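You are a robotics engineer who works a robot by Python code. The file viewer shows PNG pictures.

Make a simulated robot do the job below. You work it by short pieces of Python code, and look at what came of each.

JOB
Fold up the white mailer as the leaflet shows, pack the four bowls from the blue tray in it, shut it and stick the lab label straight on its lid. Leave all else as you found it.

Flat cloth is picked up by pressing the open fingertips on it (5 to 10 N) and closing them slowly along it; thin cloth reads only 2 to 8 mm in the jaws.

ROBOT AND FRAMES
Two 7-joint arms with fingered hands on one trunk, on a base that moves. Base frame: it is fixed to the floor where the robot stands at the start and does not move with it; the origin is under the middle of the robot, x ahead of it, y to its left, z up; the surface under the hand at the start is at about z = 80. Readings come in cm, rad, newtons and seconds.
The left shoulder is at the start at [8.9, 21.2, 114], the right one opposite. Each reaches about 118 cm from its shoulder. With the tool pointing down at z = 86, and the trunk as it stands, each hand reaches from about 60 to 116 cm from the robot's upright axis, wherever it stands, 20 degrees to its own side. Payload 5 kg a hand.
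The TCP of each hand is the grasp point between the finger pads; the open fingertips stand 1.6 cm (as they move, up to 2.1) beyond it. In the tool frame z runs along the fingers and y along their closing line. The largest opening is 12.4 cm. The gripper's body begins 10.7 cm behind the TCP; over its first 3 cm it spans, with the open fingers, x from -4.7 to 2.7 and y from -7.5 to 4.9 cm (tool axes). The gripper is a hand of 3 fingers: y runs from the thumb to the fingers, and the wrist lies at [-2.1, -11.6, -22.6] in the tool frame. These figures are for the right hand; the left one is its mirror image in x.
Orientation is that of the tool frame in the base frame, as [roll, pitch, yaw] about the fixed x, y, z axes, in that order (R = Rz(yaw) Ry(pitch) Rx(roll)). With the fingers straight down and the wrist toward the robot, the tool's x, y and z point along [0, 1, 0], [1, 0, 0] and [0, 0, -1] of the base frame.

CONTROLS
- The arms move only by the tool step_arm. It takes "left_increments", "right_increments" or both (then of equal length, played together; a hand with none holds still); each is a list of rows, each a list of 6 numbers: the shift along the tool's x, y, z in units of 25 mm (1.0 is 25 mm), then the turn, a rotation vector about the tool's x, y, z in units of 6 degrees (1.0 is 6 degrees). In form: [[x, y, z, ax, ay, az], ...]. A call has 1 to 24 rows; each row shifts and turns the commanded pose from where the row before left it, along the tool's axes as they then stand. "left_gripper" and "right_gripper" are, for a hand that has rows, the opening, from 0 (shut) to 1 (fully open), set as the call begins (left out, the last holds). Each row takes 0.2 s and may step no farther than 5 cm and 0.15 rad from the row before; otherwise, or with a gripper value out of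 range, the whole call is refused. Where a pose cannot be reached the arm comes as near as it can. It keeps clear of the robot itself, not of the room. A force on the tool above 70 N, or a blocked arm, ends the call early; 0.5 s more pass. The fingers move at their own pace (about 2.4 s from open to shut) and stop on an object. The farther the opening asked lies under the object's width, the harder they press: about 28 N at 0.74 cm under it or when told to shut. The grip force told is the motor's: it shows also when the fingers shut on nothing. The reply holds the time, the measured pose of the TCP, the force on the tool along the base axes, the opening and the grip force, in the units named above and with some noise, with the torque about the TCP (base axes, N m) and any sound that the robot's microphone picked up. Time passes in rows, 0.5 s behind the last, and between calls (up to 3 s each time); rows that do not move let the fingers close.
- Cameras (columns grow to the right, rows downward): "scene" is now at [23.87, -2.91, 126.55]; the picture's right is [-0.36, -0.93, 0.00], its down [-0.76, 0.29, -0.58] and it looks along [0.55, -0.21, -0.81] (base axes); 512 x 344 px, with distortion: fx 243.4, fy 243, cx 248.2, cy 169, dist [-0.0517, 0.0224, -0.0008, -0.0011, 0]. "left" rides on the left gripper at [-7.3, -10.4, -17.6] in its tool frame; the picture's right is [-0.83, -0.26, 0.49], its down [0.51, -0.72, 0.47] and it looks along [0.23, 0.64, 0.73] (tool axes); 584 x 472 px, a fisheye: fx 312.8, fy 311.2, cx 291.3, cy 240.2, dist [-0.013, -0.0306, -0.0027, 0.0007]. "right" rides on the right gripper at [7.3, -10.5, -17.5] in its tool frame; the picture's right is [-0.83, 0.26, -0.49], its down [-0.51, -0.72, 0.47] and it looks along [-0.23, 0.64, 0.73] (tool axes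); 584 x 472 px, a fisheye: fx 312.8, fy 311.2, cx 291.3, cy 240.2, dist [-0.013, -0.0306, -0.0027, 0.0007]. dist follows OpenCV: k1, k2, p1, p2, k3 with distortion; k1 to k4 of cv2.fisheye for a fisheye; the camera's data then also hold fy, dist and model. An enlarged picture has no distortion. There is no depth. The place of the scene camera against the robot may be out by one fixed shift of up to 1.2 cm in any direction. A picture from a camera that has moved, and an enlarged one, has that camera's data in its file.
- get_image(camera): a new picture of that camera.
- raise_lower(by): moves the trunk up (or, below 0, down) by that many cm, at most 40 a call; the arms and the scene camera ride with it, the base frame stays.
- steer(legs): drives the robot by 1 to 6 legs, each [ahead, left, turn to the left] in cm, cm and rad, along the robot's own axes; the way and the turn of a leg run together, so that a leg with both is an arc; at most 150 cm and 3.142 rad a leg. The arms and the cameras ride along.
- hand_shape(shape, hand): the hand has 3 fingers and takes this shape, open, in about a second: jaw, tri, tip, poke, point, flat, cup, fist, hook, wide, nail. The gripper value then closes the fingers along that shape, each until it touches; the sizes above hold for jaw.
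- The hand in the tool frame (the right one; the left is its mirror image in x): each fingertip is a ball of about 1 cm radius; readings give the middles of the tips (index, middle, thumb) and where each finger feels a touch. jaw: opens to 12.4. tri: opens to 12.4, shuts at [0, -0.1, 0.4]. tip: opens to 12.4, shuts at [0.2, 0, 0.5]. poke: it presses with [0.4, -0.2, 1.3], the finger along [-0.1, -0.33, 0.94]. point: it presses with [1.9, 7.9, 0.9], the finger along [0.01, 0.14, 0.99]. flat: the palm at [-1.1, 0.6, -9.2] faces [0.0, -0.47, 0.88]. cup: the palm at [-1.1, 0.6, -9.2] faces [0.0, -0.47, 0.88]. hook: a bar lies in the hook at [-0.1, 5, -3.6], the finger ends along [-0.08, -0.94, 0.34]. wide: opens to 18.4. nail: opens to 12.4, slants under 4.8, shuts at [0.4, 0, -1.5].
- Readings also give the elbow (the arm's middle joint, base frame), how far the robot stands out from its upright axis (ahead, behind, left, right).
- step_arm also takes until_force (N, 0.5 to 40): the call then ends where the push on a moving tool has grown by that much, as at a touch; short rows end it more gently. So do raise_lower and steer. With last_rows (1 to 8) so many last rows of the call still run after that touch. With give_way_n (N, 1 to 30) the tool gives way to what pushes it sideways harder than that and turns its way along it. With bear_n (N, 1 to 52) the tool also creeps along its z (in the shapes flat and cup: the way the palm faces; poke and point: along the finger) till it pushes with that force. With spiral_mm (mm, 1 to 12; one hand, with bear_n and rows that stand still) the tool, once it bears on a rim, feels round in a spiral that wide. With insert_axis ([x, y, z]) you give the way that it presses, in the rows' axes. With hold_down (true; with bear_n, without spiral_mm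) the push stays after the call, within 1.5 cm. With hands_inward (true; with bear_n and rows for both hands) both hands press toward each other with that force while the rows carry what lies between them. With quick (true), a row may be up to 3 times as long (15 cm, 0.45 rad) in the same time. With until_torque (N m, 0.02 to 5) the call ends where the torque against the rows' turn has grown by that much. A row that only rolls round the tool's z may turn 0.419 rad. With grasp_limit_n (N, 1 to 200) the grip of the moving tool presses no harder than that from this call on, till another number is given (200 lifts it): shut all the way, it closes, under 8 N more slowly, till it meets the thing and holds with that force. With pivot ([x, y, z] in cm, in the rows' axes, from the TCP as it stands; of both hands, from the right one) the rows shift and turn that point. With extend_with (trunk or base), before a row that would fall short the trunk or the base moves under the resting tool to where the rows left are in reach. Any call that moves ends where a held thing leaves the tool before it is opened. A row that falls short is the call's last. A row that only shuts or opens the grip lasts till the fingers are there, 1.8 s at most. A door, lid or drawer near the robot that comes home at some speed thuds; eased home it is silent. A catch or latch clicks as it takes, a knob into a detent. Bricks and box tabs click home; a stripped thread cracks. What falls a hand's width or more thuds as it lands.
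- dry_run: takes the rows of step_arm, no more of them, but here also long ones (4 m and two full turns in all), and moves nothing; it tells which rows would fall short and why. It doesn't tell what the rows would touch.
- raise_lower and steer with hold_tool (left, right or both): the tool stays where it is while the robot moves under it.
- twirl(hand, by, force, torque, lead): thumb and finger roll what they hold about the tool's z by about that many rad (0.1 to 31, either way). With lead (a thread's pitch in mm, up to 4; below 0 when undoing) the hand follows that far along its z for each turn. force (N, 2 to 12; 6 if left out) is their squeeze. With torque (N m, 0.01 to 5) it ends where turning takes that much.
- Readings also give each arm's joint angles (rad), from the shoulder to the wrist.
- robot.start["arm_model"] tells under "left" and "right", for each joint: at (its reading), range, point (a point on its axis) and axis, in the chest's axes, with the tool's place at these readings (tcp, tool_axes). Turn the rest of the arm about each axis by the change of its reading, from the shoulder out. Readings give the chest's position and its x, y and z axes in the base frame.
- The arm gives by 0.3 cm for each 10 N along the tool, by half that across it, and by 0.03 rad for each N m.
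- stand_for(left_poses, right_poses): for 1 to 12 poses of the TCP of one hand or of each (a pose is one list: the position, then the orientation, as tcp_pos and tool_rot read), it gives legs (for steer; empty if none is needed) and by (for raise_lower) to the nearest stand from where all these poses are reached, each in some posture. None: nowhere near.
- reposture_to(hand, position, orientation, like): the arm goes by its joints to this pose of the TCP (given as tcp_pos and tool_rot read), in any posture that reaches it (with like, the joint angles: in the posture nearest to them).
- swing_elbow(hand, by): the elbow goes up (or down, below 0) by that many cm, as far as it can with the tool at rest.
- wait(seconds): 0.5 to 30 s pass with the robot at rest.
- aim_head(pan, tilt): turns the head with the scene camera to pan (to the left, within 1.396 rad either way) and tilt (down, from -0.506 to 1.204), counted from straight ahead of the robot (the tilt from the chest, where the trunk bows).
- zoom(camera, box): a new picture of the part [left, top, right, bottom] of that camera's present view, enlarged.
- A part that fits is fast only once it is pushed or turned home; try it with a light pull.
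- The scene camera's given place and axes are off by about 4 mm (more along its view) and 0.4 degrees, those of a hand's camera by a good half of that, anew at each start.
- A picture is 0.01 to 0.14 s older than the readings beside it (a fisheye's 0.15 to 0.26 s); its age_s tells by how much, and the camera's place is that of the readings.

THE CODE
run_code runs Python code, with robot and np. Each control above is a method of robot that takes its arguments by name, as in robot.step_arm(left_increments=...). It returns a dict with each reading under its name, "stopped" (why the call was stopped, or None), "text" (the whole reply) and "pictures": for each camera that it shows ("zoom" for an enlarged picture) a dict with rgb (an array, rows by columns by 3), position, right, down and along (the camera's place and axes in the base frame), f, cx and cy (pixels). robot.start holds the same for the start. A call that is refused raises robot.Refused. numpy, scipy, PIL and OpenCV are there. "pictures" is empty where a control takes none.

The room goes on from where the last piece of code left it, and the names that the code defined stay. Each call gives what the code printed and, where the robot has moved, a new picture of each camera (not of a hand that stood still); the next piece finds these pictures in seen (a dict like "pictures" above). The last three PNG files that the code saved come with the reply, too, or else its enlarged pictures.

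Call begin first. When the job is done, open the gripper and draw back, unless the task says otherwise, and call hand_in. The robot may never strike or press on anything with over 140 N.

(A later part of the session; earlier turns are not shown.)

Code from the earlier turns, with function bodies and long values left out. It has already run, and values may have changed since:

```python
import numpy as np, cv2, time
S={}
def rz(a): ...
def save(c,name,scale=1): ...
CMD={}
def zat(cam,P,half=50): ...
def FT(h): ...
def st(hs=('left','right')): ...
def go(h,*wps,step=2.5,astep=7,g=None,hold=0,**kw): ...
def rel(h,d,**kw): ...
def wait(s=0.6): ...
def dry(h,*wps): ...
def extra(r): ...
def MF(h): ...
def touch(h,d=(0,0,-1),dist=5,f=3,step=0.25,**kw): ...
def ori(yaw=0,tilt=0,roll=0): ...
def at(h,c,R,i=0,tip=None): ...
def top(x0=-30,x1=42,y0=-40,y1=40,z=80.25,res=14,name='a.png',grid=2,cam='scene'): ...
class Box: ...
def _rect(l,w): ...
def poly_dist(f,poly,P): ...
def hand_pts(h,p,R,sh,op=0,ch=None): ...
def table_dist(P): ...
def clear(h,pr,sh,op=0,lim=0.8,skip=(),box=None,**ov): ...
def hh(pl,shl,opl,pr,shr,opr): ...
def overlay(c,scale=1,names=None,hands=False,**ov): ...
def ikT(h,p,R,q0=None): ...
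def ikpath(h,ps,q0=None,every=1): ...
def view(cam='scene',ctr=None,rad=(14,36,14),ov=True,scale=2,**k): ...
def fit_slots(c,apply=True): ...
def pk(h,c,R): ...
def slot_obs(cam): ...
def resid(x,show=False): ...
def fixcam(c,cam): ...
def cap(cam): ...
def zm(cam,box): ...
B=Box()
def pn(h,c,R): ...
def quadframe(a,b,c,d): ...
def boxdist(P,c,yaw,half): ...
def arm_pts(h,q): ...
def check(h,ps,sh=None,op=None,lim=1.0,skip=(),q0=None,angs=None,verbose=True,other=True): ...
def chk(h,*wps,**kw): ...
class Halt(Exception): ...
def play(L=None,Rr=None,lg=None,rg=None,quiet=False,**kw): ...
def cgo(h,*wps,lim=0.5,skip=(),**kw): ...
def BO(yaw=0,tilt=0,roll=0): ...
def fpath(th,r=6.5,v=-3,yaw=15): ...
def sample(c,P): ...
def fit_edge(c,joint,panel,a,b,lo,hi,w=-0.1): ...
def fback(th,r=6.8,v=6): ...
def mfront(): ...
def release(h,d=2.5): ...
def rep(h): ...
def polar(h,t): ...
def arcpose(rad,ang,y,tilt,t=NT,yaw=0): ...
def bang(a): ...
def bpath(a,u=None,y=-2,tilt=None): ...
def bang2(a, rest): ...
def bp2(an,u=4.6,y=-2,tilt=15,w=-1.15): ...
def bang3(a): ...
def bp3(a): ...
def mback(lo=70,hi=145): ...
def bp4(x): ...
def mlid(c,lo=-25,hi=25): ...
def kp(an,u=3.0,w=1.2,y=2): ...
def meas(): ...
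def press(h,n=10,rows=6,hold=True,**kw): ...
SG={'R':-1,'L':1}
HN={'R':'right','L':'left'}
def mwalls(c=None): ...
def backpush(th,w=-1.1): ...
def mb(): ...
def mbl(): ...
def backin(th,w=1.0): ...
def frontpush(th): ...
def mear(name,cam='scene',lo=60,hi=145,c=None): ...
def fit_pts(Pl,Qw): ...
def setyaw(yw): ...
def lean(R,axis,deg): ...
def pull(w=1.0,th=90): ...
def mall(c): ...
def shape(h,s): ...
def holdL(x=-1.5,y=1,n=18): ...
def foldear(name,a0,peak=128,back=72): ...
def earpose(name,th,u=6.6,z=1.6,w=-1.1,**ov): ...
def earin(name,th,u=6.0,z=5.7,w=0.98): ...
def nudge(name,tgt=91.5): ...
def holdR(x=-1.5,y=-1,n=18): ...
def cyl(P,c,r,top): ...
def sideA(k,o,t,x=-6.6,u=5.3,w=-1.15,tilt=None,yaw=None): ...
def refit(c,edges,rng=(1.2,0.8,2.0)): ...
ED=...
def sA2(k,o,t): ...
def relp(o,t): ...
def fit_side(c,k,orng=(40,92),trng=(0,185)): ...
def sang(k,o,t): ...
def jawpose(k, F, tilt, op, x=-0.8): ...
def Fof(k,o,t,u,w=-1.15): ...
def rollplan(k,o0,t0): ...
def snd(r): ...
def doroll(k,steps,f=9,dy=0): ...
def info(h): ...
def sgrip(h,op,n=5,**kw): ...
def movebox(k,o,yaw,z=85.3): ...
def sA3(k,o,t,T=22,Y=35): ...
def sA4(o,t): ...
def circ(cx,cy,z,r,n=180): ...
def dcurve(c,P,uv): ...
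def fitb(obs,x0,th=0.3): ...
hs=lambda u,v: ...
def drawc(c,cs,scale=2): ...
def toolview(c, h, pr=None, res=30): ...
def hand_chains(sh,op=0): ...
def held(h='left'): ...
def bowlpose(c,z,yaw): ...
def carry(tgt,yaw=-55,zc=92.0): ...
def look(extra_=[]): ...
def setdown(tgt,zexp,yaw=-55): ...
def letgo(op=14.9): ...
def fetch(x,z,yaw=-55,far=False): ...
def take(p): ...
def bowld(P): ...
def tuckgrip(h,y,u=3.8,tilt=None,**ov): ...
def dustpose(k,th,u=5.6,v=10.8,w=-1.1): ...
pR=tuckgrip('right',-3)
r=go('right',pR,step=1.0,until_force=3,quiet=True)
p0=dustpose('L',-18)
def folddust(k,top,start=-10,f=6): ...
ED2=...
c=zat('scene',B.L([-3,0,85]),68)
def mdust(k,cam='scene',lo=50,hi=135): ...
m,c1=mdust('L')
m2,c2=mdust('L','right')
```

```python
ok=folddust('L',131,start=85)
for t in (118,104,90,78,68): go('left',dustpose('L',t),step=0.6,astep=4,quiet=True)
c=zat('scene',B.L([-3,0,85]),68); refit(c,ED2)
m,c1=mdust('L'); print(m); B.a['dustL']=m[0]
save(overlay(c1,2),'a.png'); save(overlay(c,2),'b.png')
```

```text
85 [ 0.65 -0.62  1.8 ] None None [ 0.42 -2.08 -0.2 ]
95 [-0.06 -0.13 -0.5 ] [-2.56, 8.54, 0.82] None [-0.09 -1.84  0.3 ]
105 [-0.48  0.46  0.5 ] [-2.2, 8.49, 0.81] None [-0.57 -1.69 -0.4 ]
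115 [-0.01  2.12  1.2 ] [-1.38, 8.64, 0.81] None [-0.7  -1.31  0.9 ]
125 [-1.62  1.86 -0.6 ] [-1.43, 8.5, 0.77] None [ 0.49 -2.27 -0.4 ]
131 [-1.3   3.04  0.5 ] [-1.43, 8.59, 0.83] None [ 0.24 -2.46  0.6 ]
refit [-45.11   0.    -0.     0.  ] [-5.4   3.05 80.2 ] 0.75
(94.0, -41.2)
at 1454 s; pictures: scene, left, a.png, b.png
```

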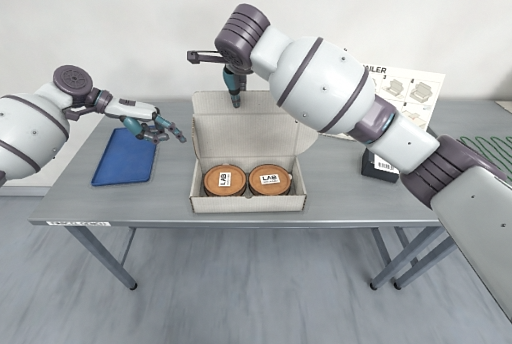

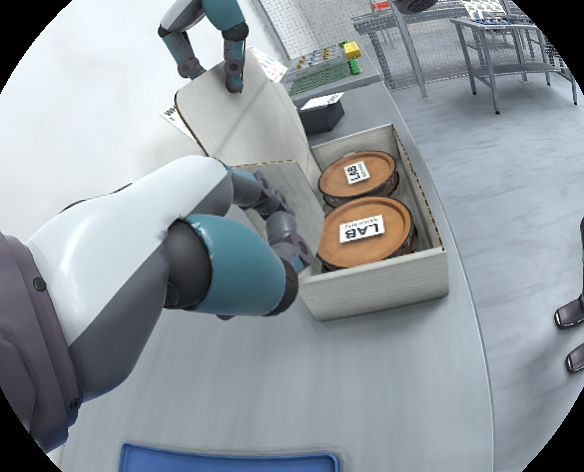

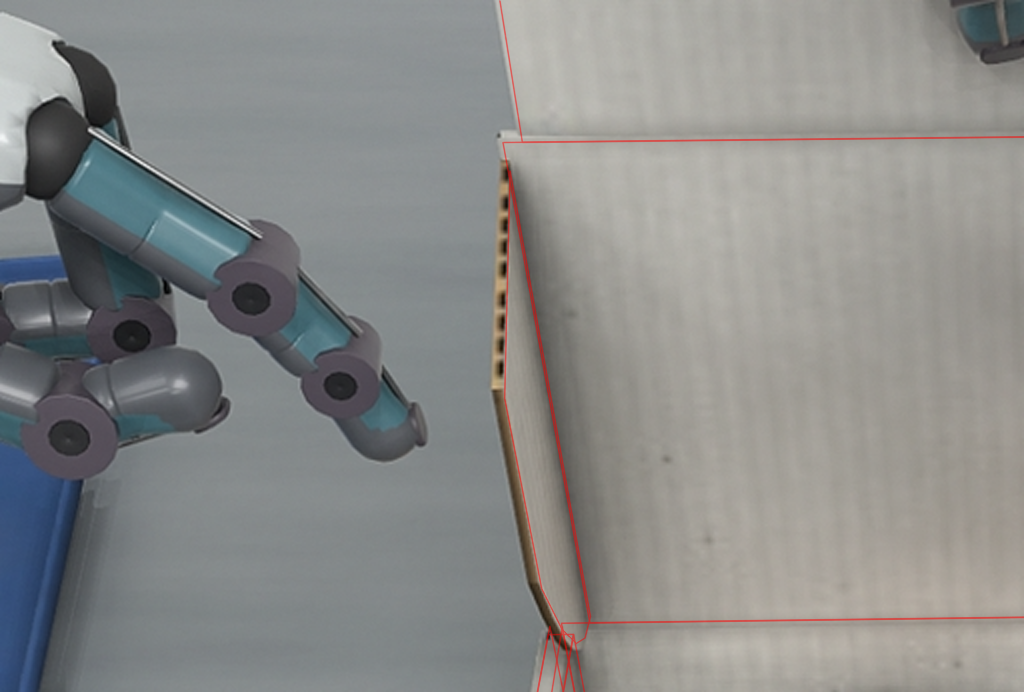

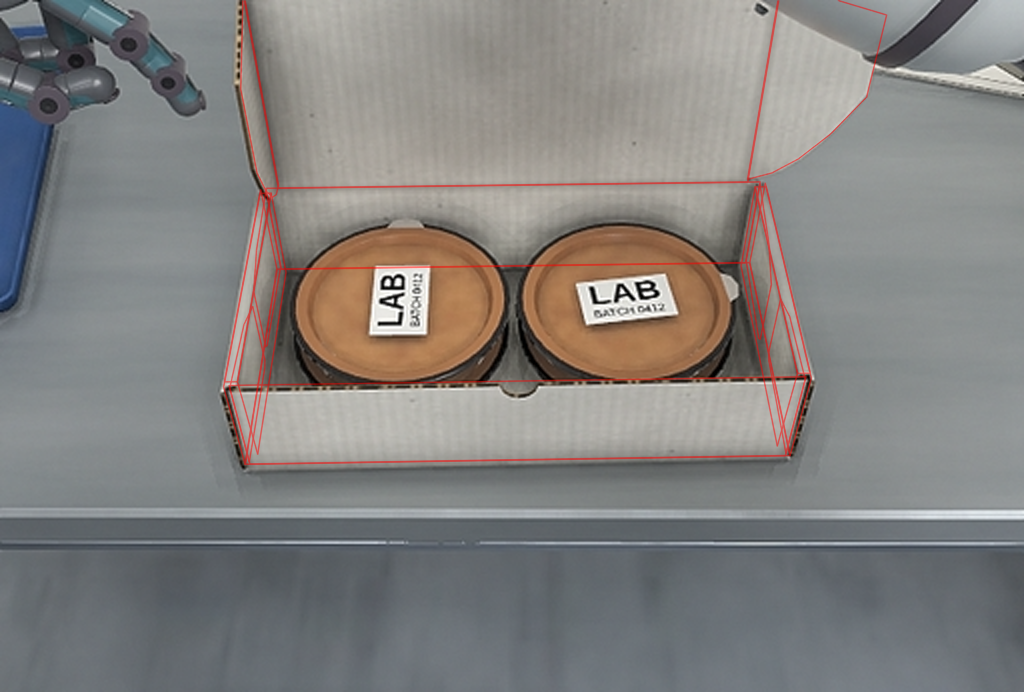

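```python
def tuckgrip(h,y,u=3.8,tilt=None,**ov):
    a=dict(B.a); a.update(ov)
    if tilt is None: tilt=a['back']-90+a['lid']+a['tuck']+8
    R=BO(0,tilt); c=B.pt('tuck',u,y,0,**ov)
    return (c-R@np.array([0,0,0.4]),R)
sgrip('right',4.0,grasp_limit_n=200)
rel('right',[0,0,8],step=1.5,quiet=True)
cgo('right',(B.L([0,-26,114]),BO(40,5)),(B.L([2,-32,106]),BO(80,0)),quiet=True)
cgo('left',(CMD['left'][0]+[0,3,5],None),quiet=True)
shape('left','flat'); shape('left','jaw'); sgrip('left',4.0,n=8)
pL=tuckgrip('left',-1)
cgo('left',(B.L([-2,24,116]),BO(-35,8)),(pL[0]+[0,0,8],pL[1]),quiet=True)
r=go('left',pL,step=1.0,until_force=3,quiet=True); print(r['stopped'])
sgrip('left',0.0,n=7,grasp_limit_n=20)
shape('right','flat'); shape('right','point')
ths=list(range(-15,131,5))
check('right',[dustpose('R',t) for t in ths],sh='point',op=0,angs=[{'dustR':max(t,0)} for t in ths],lim=1.0)
p0=dustpose('R',-15)
cgo('right',(p0[0]+[0,-4,7],p0[1]),(p0[0]+[0,0,5],p0[1]),p0,quiet=True,lim=0.4)
st()
c=view(ctr=B.L([5,0,95]),rad=(12,32,16)); save(overlay(c,2,hands=True),'a.png')
```

```text
op 3.99 g 0.0 F [-0.18 -0.42 -0.34] tips [[3.66, 108.61], [1.36, 108.65], [2.94, 107.95]] []
op 3.89 g 0.1 F [ 0.1   0.08 -0.11] tips [[26.78, 102.18], [27.28, 101.9], [32.63, 100.91]] []
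None
op 0.00 g 19.7 F [-0.01 -0.1   0.12] tips [[-1.91, 108.18], [0.53, 108.37], [-0.95, 108.25]] [True, True, True]
   >> left_touch: [[-0.9, -0.13, 0.46], [1.58, -0.04, 0.35], [-0.05, -0.42, 0.49]]
   >> left_touch: [[-1.59, -0.17, 0.39], [1.48, -0.02, 0.28], [-0.3, -0.51, 0.47]]
right n 30 minmargin 0.25 q [ 1.11  0.84 -0.65  1.67  1.6  -1.02 -0.77] {'index-dustR': (0.0, 3, '16/16')}
L p [  3.88   2.05 108.73] F [ 0.93 -2.21  0.8 ] op 0.0 g 20.1 dcmd [-0.11  0.12 -0.14] 0.2deg mar 0.42 el [-30.  41. 114.]
R p [  8.28 -25.86  98.59] F [-0.38 -0.99  0.3 ] op 11.9 g 0.1 dcmd [-0.19  0.04  0.08] 0.2deg mar 0.25 el [-29. -37. 119.]
at 1484 s; pictures: scene, right, left, a.png
```

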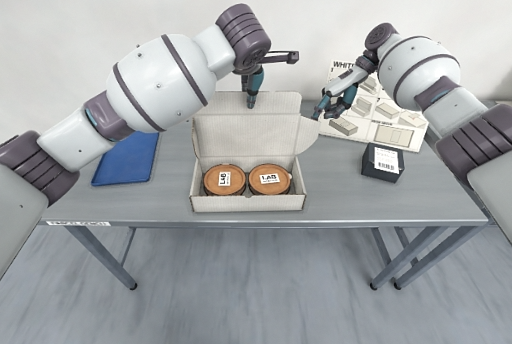

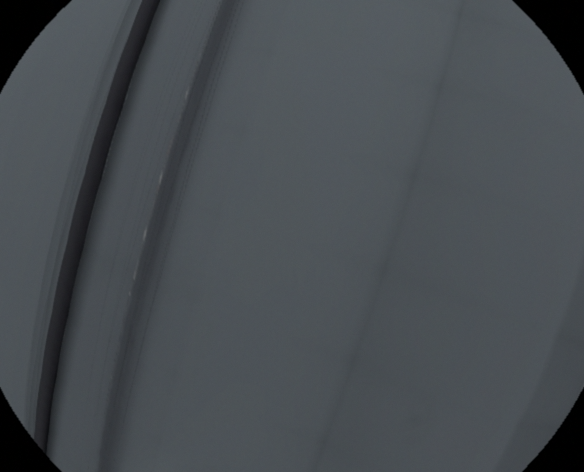

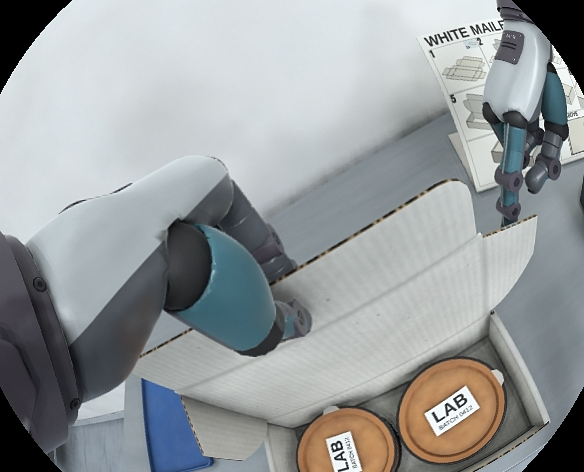

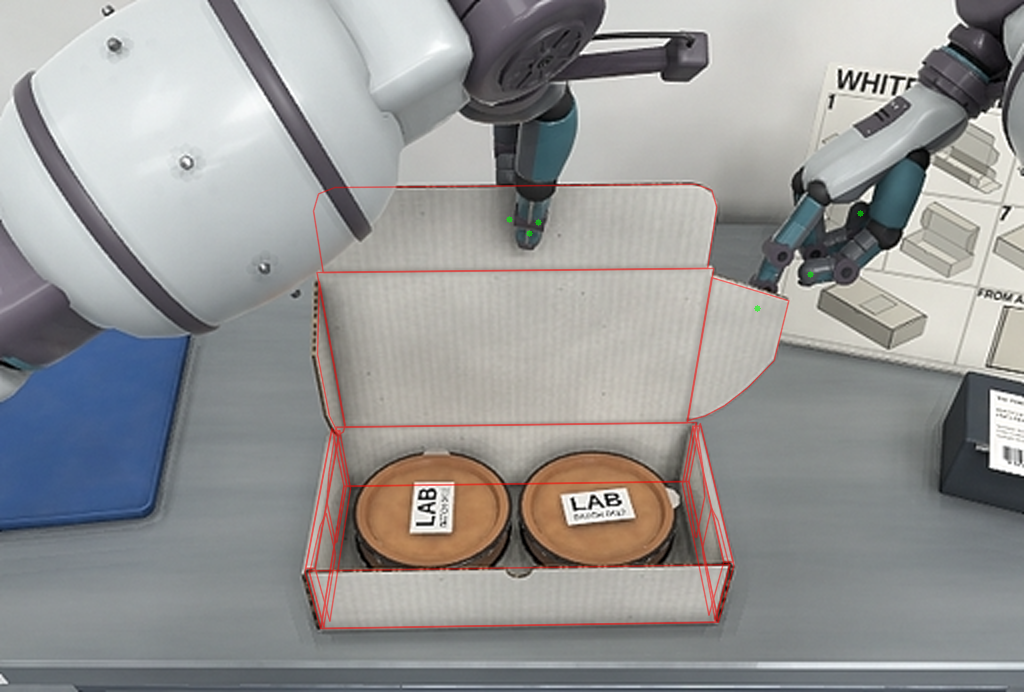

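```python
ok=folddust('R',90)
c=zat('scene',B.L([-3,0,85]),68); refit(c,ED2)
if ok: ok=folddust('R',126,start=98)
if ok:
    for t in (112,100,90,78,68): go('right',dustpose('R',t),step=0.6,astep=4,quiet=True)
    c=zat('scene',B.L([-3,0,85]),68); refit(c,ED2)
    m,c1=mdust('R'); print(m); B.a['dustR']=m[0]
    print(mdust('R','left')[0])
    save(overlay(c1,2),'a.png'); save(overlay(c,2),'b.png')
```

```text
-10 [0.28 0.1  0.4 ] None None [-0.38 -3.11 -0.2 ]
0 [ 0.11 -0.6   0.4 ] None None [-0.44 -1.75 -0.5 ]
10 [1.32 0.47 0.9 ] [2.76, 7.83, 0.26] None [-0.09 -1.84  0.6 ]
20 [ 2.13 -0.3  -0.4 ] [2.44, 8.38, 0.63] None [-1.62 -1.11 -0.1 ]
30 [ 3.07  0.03 -0.3 ] [2.55, 8.27, 0.66] None [-1.01 -1.63 -0.9 ]
40 [ 2.52 -2.29  0.  ] [2.52, 8.5, 0.85] None [-1.7  -2.09  0.2 ]
50 [ 1.56 -1.99  0.7 ] [2.5, 8.54, 0.63] None [-1.58 -1.52 -1.2 ]
60 [ 1.63 -3.67 -0.4 ] [2.54, 8.43, 0.85] None [-1.22  0.73  0.1 ]
70 [-0.13 -2.6  -0.5 ] [2.66, 8.62, 0.74] None [-0.93  0.52  0.1 ]
80 [-0.38 -2.79 -0.7 ] [2.5, 8.45, 0.68] None [-0.43  0.91 -0.7 ]
90 [ 0.43 -2.39 -0.6 ] [2.57, 8.61, 0.72] None [-1.14  0.23  0.2 ]
refit [-12.48  -0.3   -0.5   -2.  ] [-5.7   2.55 80.2 ] -1.25
98 [ 0.5  -2.06 -0.3 ] [2.59, 8.61, 0.69] None [-1.45 -0.68 -0.3 ]
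108 [-0.93 -1.45  1.3 ] [2.65, 8.54, 0.78] None [-0.89 -0.46  1.1 ]
118 [-1.27 -2.22  1.6 ] [1.43, 8.45, 0.78] None [-1.71 -0.03  0.4 ]
126 [-0.91 -1.76 -0.5 ] [1.34, 8.39, 0.8] None [ 0.56  1.3  -0.3 ]
refit [-20.3  -0.3  -0.2  -2. ] [-6.    2.35 80.2 ] -3.25
(90.5, -6.1)
(90.75, -4.1)
at 1503 s; pictures: scene, right, a.png, b.png
```

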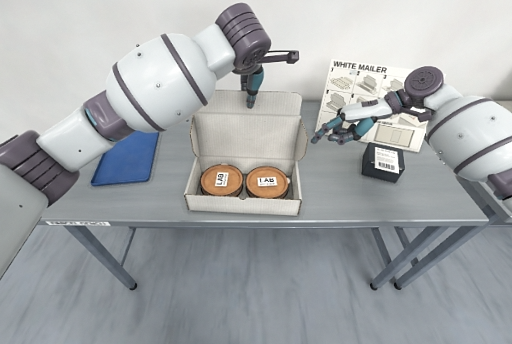

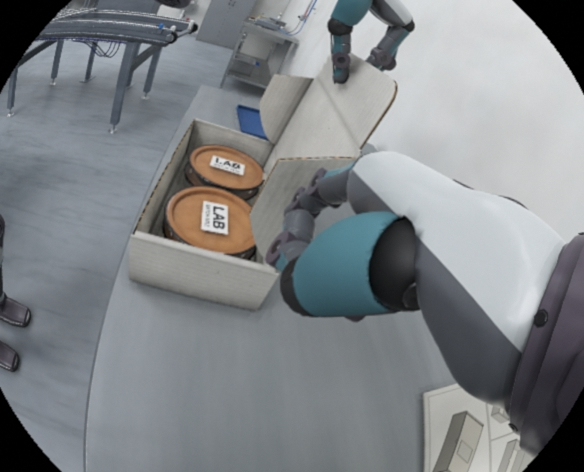

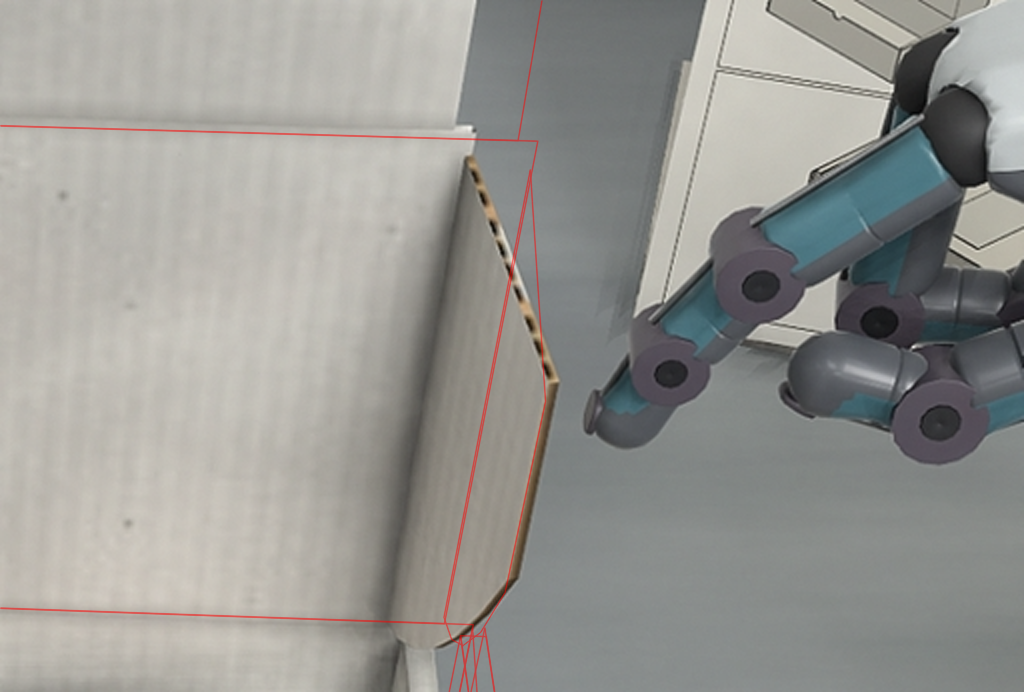

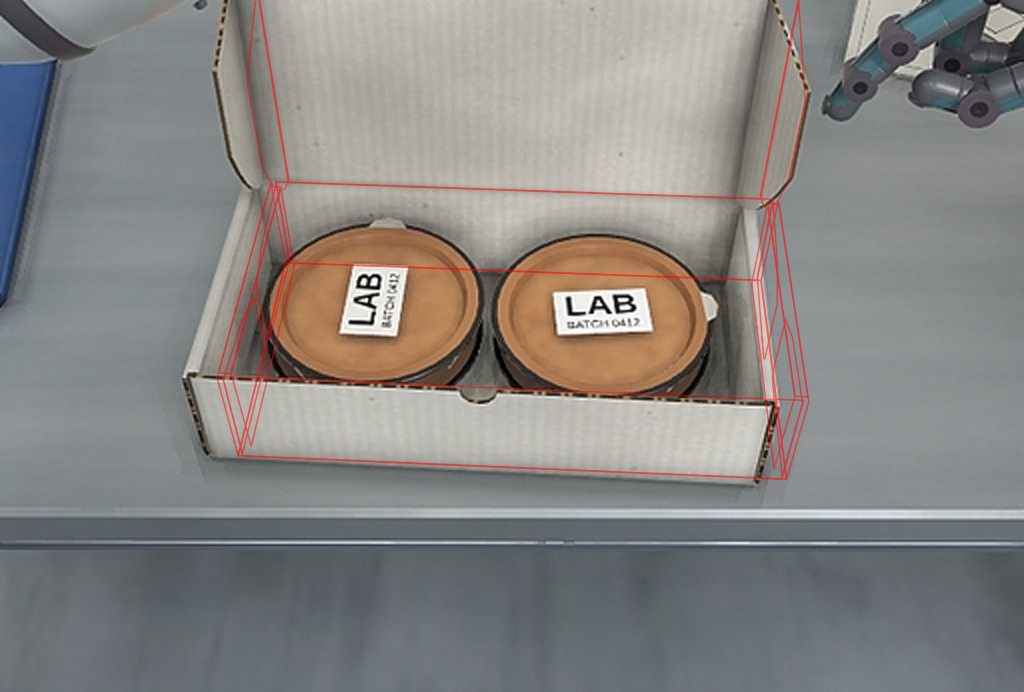

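```python
def refit2(cam='scene',show=None):
    c=zat(cam,B.L([-3,0,85]),68)
    refit(c,ED2,rng=(1.0,2.2,2.0)); 
    if show: save(overlay(c,2),show)
    return c
c=refit2(); c=refit2(show='b.png')
m,c1=mdust('R'); print(m); B.a['dustR']=m[0]
print(mdust('R','left')[0], mdust('L')[0])
save(overlay(c1,2),'a.png'); info('left')
```

```text
refit [-47.    0.1   1.9  -0.5] [-5.9   4.25 80.2 ] -3.75
refit [-46.81  -0.    -0.1    0.  ] [-5.9   4.15 80.2 ] -3.75
(72.75, -37.3)
(73.25, -41.3) (94.5, -39.2)
op 0.00 g 19.9 F [ 0.32 -2.4  -0.38] tips [[-2.14, 108.1], [0.34, 108.19], [-1.2, 108.14]] [True, True, True]
at 1503 s; pictures: b.png, a.png
```

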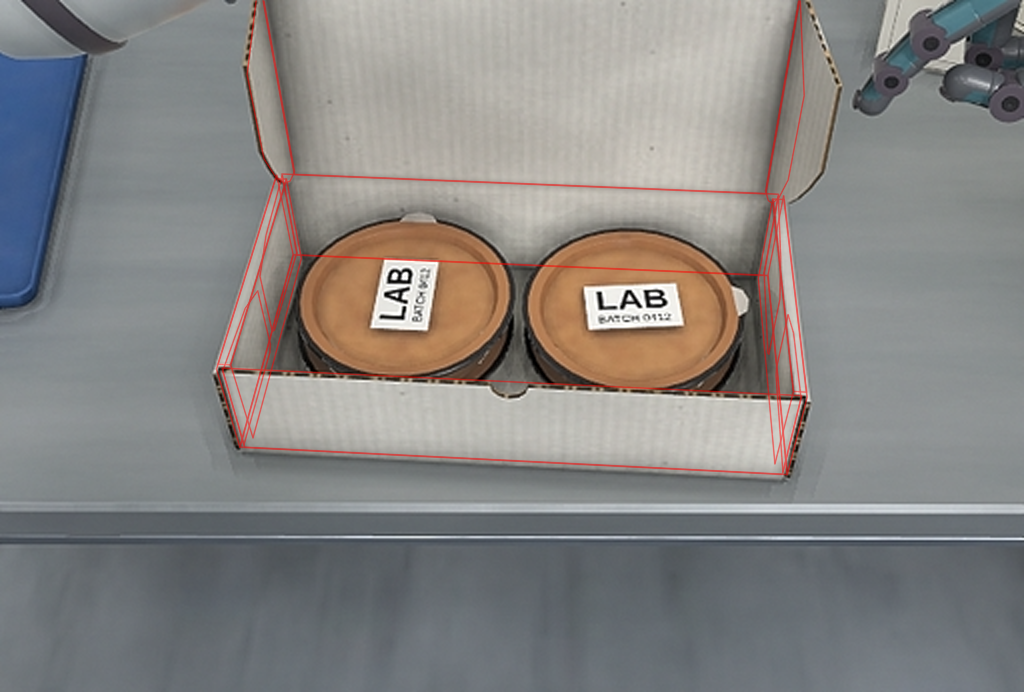

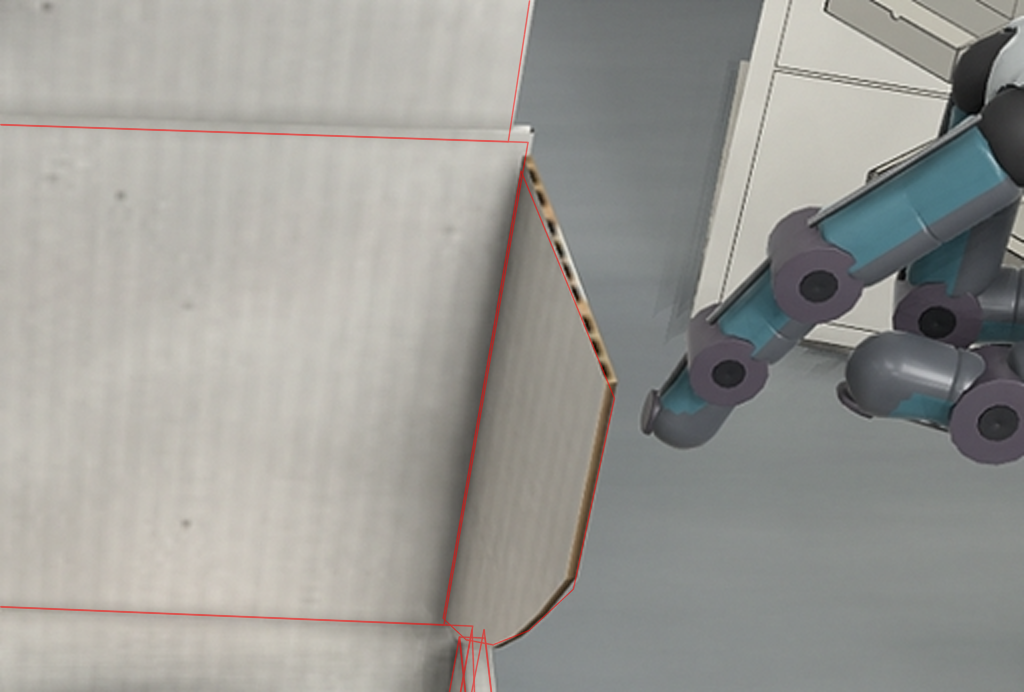

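```python
B.a['lid']=-1.0
ok=folddust('R',127,start=70)
if ok:
    for t in (112,100,90,78,68): go('right',dustpose('R',t),step=0.6,astep=4,quiet=True)
    c=refit2(show='b.png')
    m,c1=mdust('R'); print(m); B.a['dustR']=m[0]
    print(mdust('R','left')[0])
    save(overlay(c1,2),'a.png')
```

```text
70 [ 0.15 -0.59 -1.  ] None None [-0.04  0.09  0.1 ]
80 [-0.01 -0.22 -1.  ] [2.47, 8.42, 0.81] None [-0.89  1.25 -0.1 ]
90 [-0.61 -0.6  -0.9 ] [2.45, 8.5, 0.76] None [-0.59  0.83  0.2 ]
100 [-0.05 -1.12  0.  ] [2.53, 8.37, 0.84] None [-0.37  4.   -0.1 ]
110 [-0.33 -1.46 -0.3 ] [1.4, 8.66, 0.71] None [ 0.02  3.62 -0.1 ]
120 [-1.48 -2.09 -0.3 ] [1.35, 8.49, 0.7] None [-0.71  4.28 -0.8 ]
127 [-0.32 -2.22 -0.1 ] [1.41, 8.52, 0.79] None [0.04 3.09 0.4 ]
refit [-47.12   0.1    0.    -0.25] [-5.8   4.15 80.2 ] -4.00
(88.25, -39.9)
(88.75, -40.2)
at 1515 s; pictures: scene, right, b.png, a.png
```

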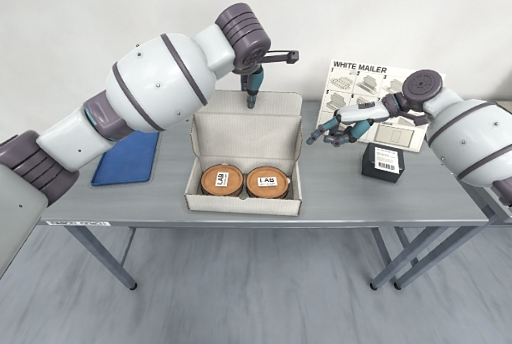

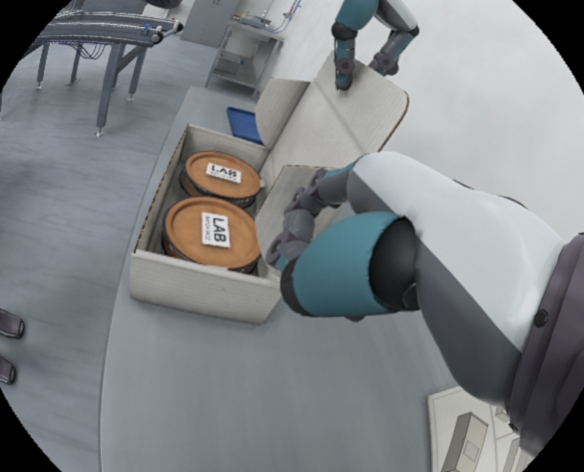

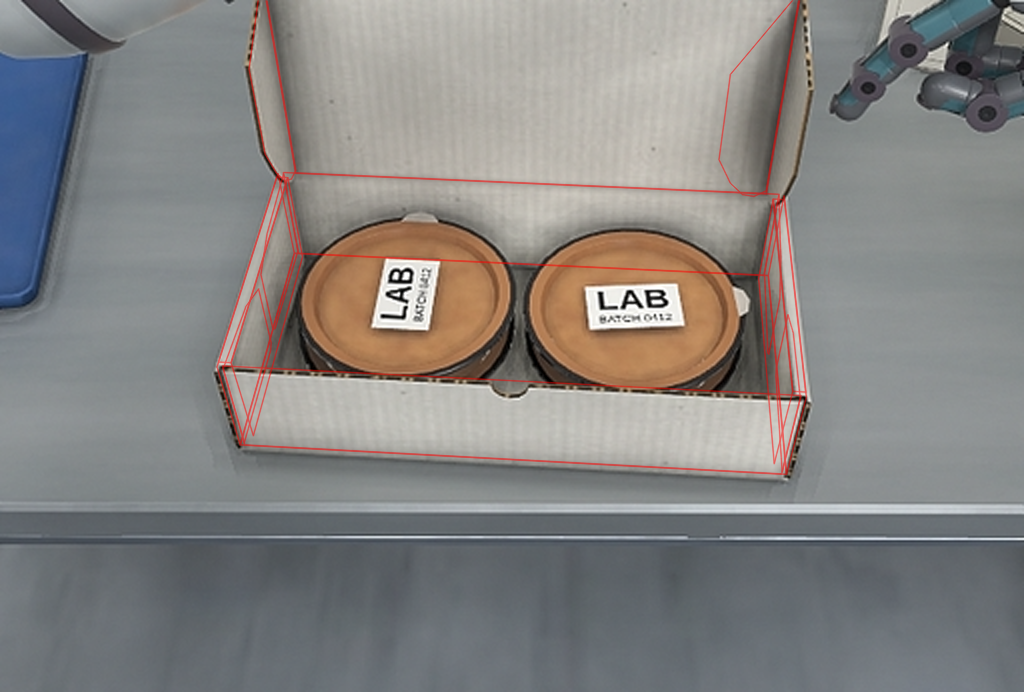

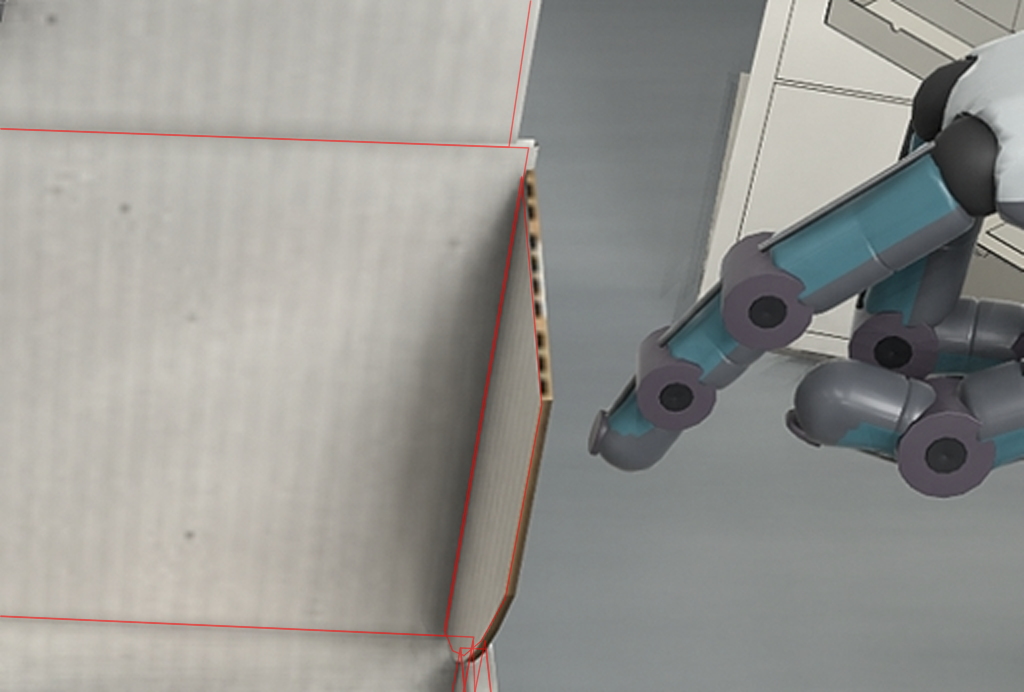

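```python
ok=folddust('R',130.5,start=90)
if ok:
    for t in (112,100,88,76): go('right',dustpose('R',t),step=0.6,astep=4,quiet=True)
    m,c1=mdust('R'); print(m); B.a['dustR']=m[0]
    print(mdust('R','left')[0])
    c=refit2(show='b.png')
    save(overlay(c1,2),'a.png')
```

```text
90.0 [ 0.56 -1.72  0.4 ] [2.51, 8.49, 0.85] None [-1.21  2.42  0.1 ]
100.0 [ 0.55  0.25 -1.2 ] [2.58, 8.46, 0.88] None [-0.57  2.71 -0.3 ]
110.0 [-0.04 -1.12 -1.  ] [1.28, 8.57, 0.81] None [0.03 3.09 0.3 ]
120.0 [-1.06 -2.02 -0.7 ] [1.46, 8.58, 0.71] None [-0.34  2.92 -0.2 ]
130.0 [-0.65 -1.72  0.1 ] [1.47, 8.53, 0.82] None [-0.44  2.66  0.2 ]
130.5 [-1.24 -2.1   0.1 ] [1.39, 8.67, 0.75] None [ 0.23  2.63 -0.1 ]
(95.75, -32.5)
(95.5, -42.0)
refit [-47.48  -0.     0.     0.  ] [-5.8   4.15 80.2 ] -4.00
at 1525 s; pictures: scene, right, b.png, a.png
```

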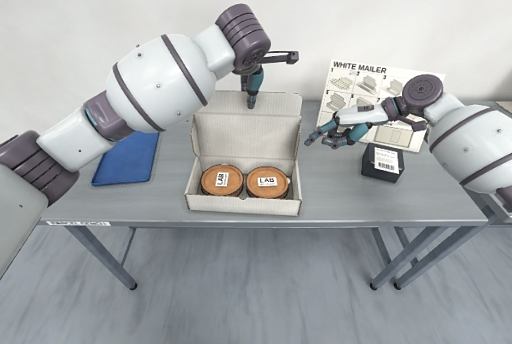

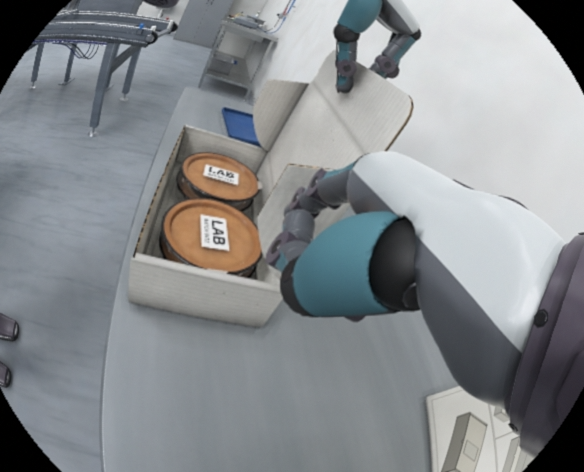

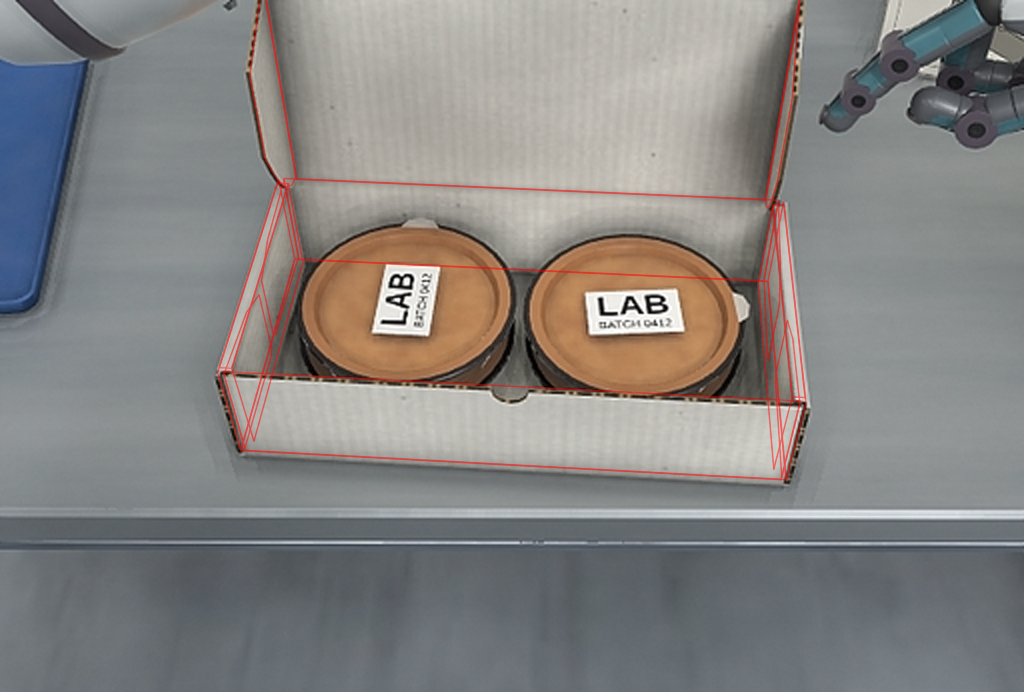

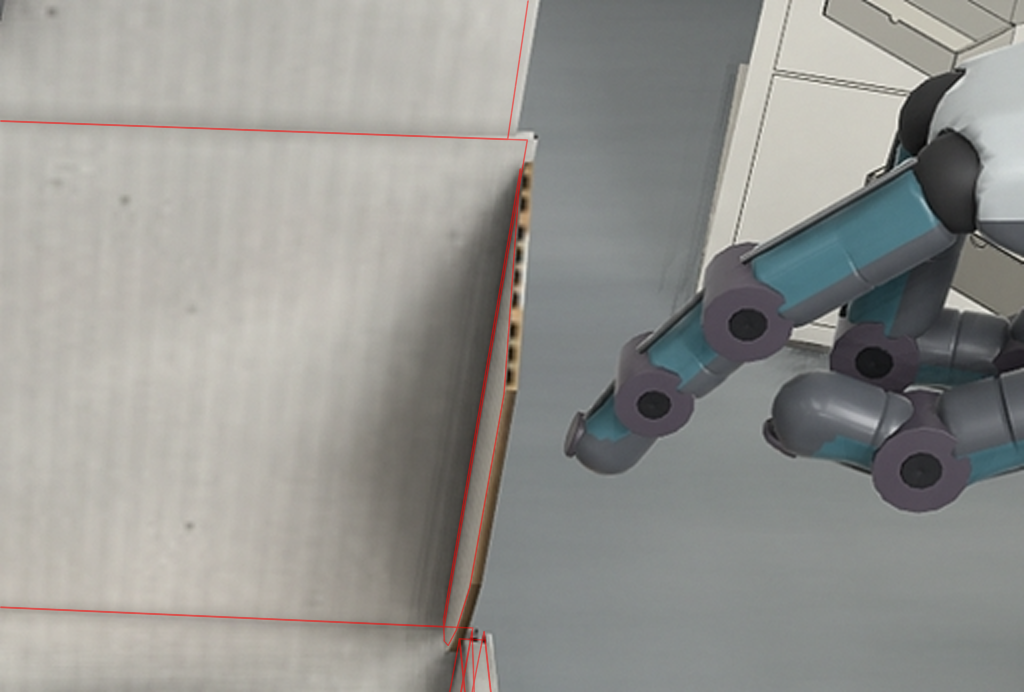

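```python
cR=B.L([0.2,-7.3,0]); cLf=B.L([0.25,7.5,0])
cgo('right',(CMD['right'][0]+[-2,-5,3],None),(B.L([-4,-36,100]),BO(70,25)),quiet=True)
shape('right','flat'); shape('right','jaw')
sgrip('left',2.5,grasp_limit_n=28)
c=zat('right',B.pt('tuck',3,-12),110); 
print(fit_edge(c,'lid','dustR',(1.0,15.3),(6.6,13.4),-12,12))
save(overlay(c,2),'a.png')
B.a['tuck']=1
def tB(th): return dict(tuck=th,lid=float(np.interp(th,[0,30,100],[0,5,5])))
ths=list(range(0,101,5))
ps=[tuckgrip('left',0,u=5.3,tilt=np.interp(t,[0,100],[6,102]),**tB(t)) for t in ths]
check('left',ps,op=0.25,angs=[tB(t) for t in ths],skip=('tuck',),lim=1.5); ikpath('left',ps,every=4)
```

```text
>> left_touch: [[-1.0, -0.14, 0.57], [1.58, 0.15, 0.35], [-0.23, -0.36, 0.55]]
   >> left_touch: [[-1.03, -0.14, 0.54], [1.65, 0.14, 0.28], [-0.21, -0.37, 0.46]]
op 2.58 g 0.1 F [0.14 0.21 0.24] tips [[-1.93, 108.41], [0.4, 108.34], [-1.46, 107.94]] []
(-12.0, -11.6)
left n 21 minmargin 0.38 q [ 1.13  0.54 -1.4   1.68 -1.68 -1.42  2.07] {}
0 True m0.45 [ 1.6   0.47 -1.04  1.75  0.65 -1.55  0.95] el [-30.  43. 115.] wr [-10.   7. 131.]
4 True m0.50 [ 1.49  0.57 -1.11  2.01  0.28 -1.45  1.12] el [-34.  47. 112.] wr [-20.   7. 125.]
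8 True m0.38 [ 1.36  0.63 -1.2   2.13 -0.2  -1.35  1.29] el [-38.  49. 107.] wr [-26.   8. 117.]
12 True m0.41 [ 1.23  0.64 -1.28  2.1  -0.74 -1.25  1.5 ] el [-41.  50. 103.] wr [-28.   8. 107.]
16 True m0.57 [ 1.14  0.62 -1.34  1.94 -1.26 -1.26  1.79] el [-43.  49. 100.] wr [-27.   8.  96.]
20 True m0.59 [ 1.13  0.54 -1.4   1.68 -1.68 -1.42  2.07] el [-43.  46.  98.] wr [-23.   8.  87.]
at 1531 s; pictures: scene, right, left, a.png
```

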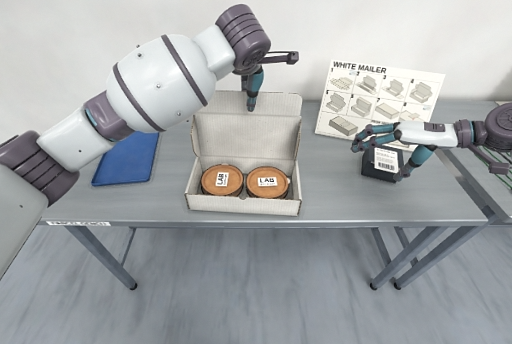

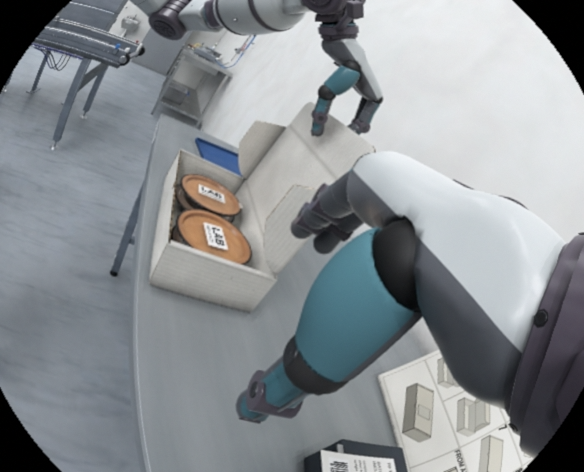

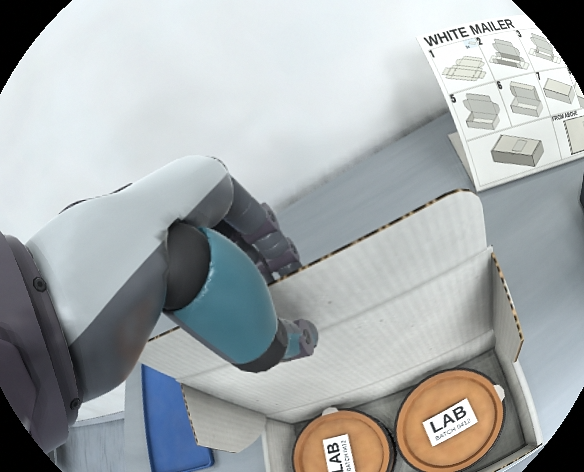

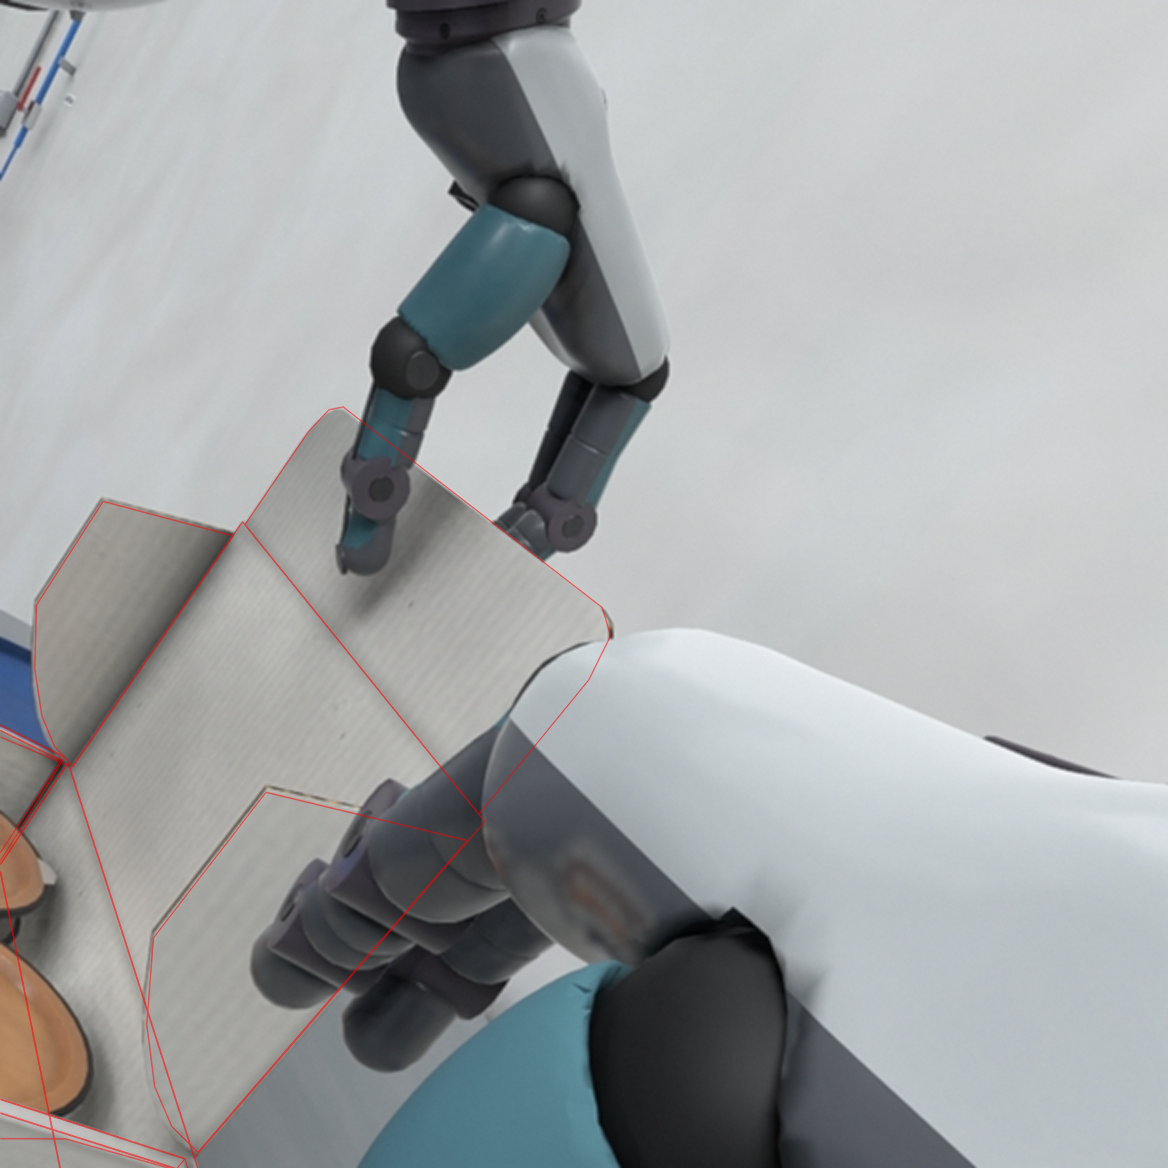

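```python
cgo('right',(B.L([2,-36,100]),BO(55,25)),quiet=True)
h='left'
p0=tuckgrip(h,0,u=5.3,tilt=6)
go(h,p0,step=0.6,astep=3,quiet=True)
sgrip(h,0.0,n=7,grasp_limit_n=28)
def tB(th): return dict(tuck=th,lid=float(np.interp(th,[0,30,100],[-1,5,5])))
def foldtuck(ts):
    for t in ts:
        r=go(h,tuckgrip(h,0,u=5.3,tilt=np.interp(t,[0,100],[6,102]),**tB(t)),step=0.4,astep=2.5,hold=2,quiet=True); snd(r)
        F=rz(-B.yaw)@MF(h); print(t,F,S[h+'_opening'],S[h+'_grasp_force'],np.array([x if x else [np.nan]*3 for x in S.get(h+'_touch') or []]).round(1).tolist(),r['stopped'])
        B.a.update(tB(t))
        if r['stopped'] or np.linalg.norm(F)>30: return False
    return True
ok=foldtuck([8,16,24,31,38,45])
save(overlay(zat('right',B.pt('tuck',0,-5),130),2),'a.png')
```

```text
op 0.00 g 28.1 F [-0.09 -0.71  0.13] tips [[-0.6, 109.57], [1.66, 109.55], [0.11, 109.61]] [True, True, True]
8 [-0.56  0.04 -0.57] 0.0 28.2 [[-0.6, 0.0, 0.2], [1.6, 0.1, 0.3], [0.1, -0.3, 0.4]] None
16 [-0.12  1.    0.16] 0.0 28.2 [[-0.6, 0.0, 0.3], [1.6, 0.0, 0.3], [0.0, -0.3, 0.5]] None
24 [-0.53  1.    4.26] 0.0 28.0 [[-0.6, -0.1, 0.2], [1.6, 0.0, 0.3], [0.1, -0.2, 0.6]] None
31 [-1.72  0.48  8.56] 0.0 28.3 [[-0.6, 0.1, 0.3], [1.6, 0.1, 0.3], [0.1, -0.3, 0.4]] None
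38 [-2.31  2.11 12.36] 0.0 28.3 [[-0.8, 0.2, 0.3], [1.4, 0.2, 0.3], [0.1, -0.2, 0.5]] None
45 [-3.39  3.01 14.81] 0.0 27.8 [[-0.8, 0.3, 0.2], [1.6, 0.2, 0.1], [0.1, -0.2, 0.5]] None
at 1546 s; pictures: scene, right, left, a.png
```

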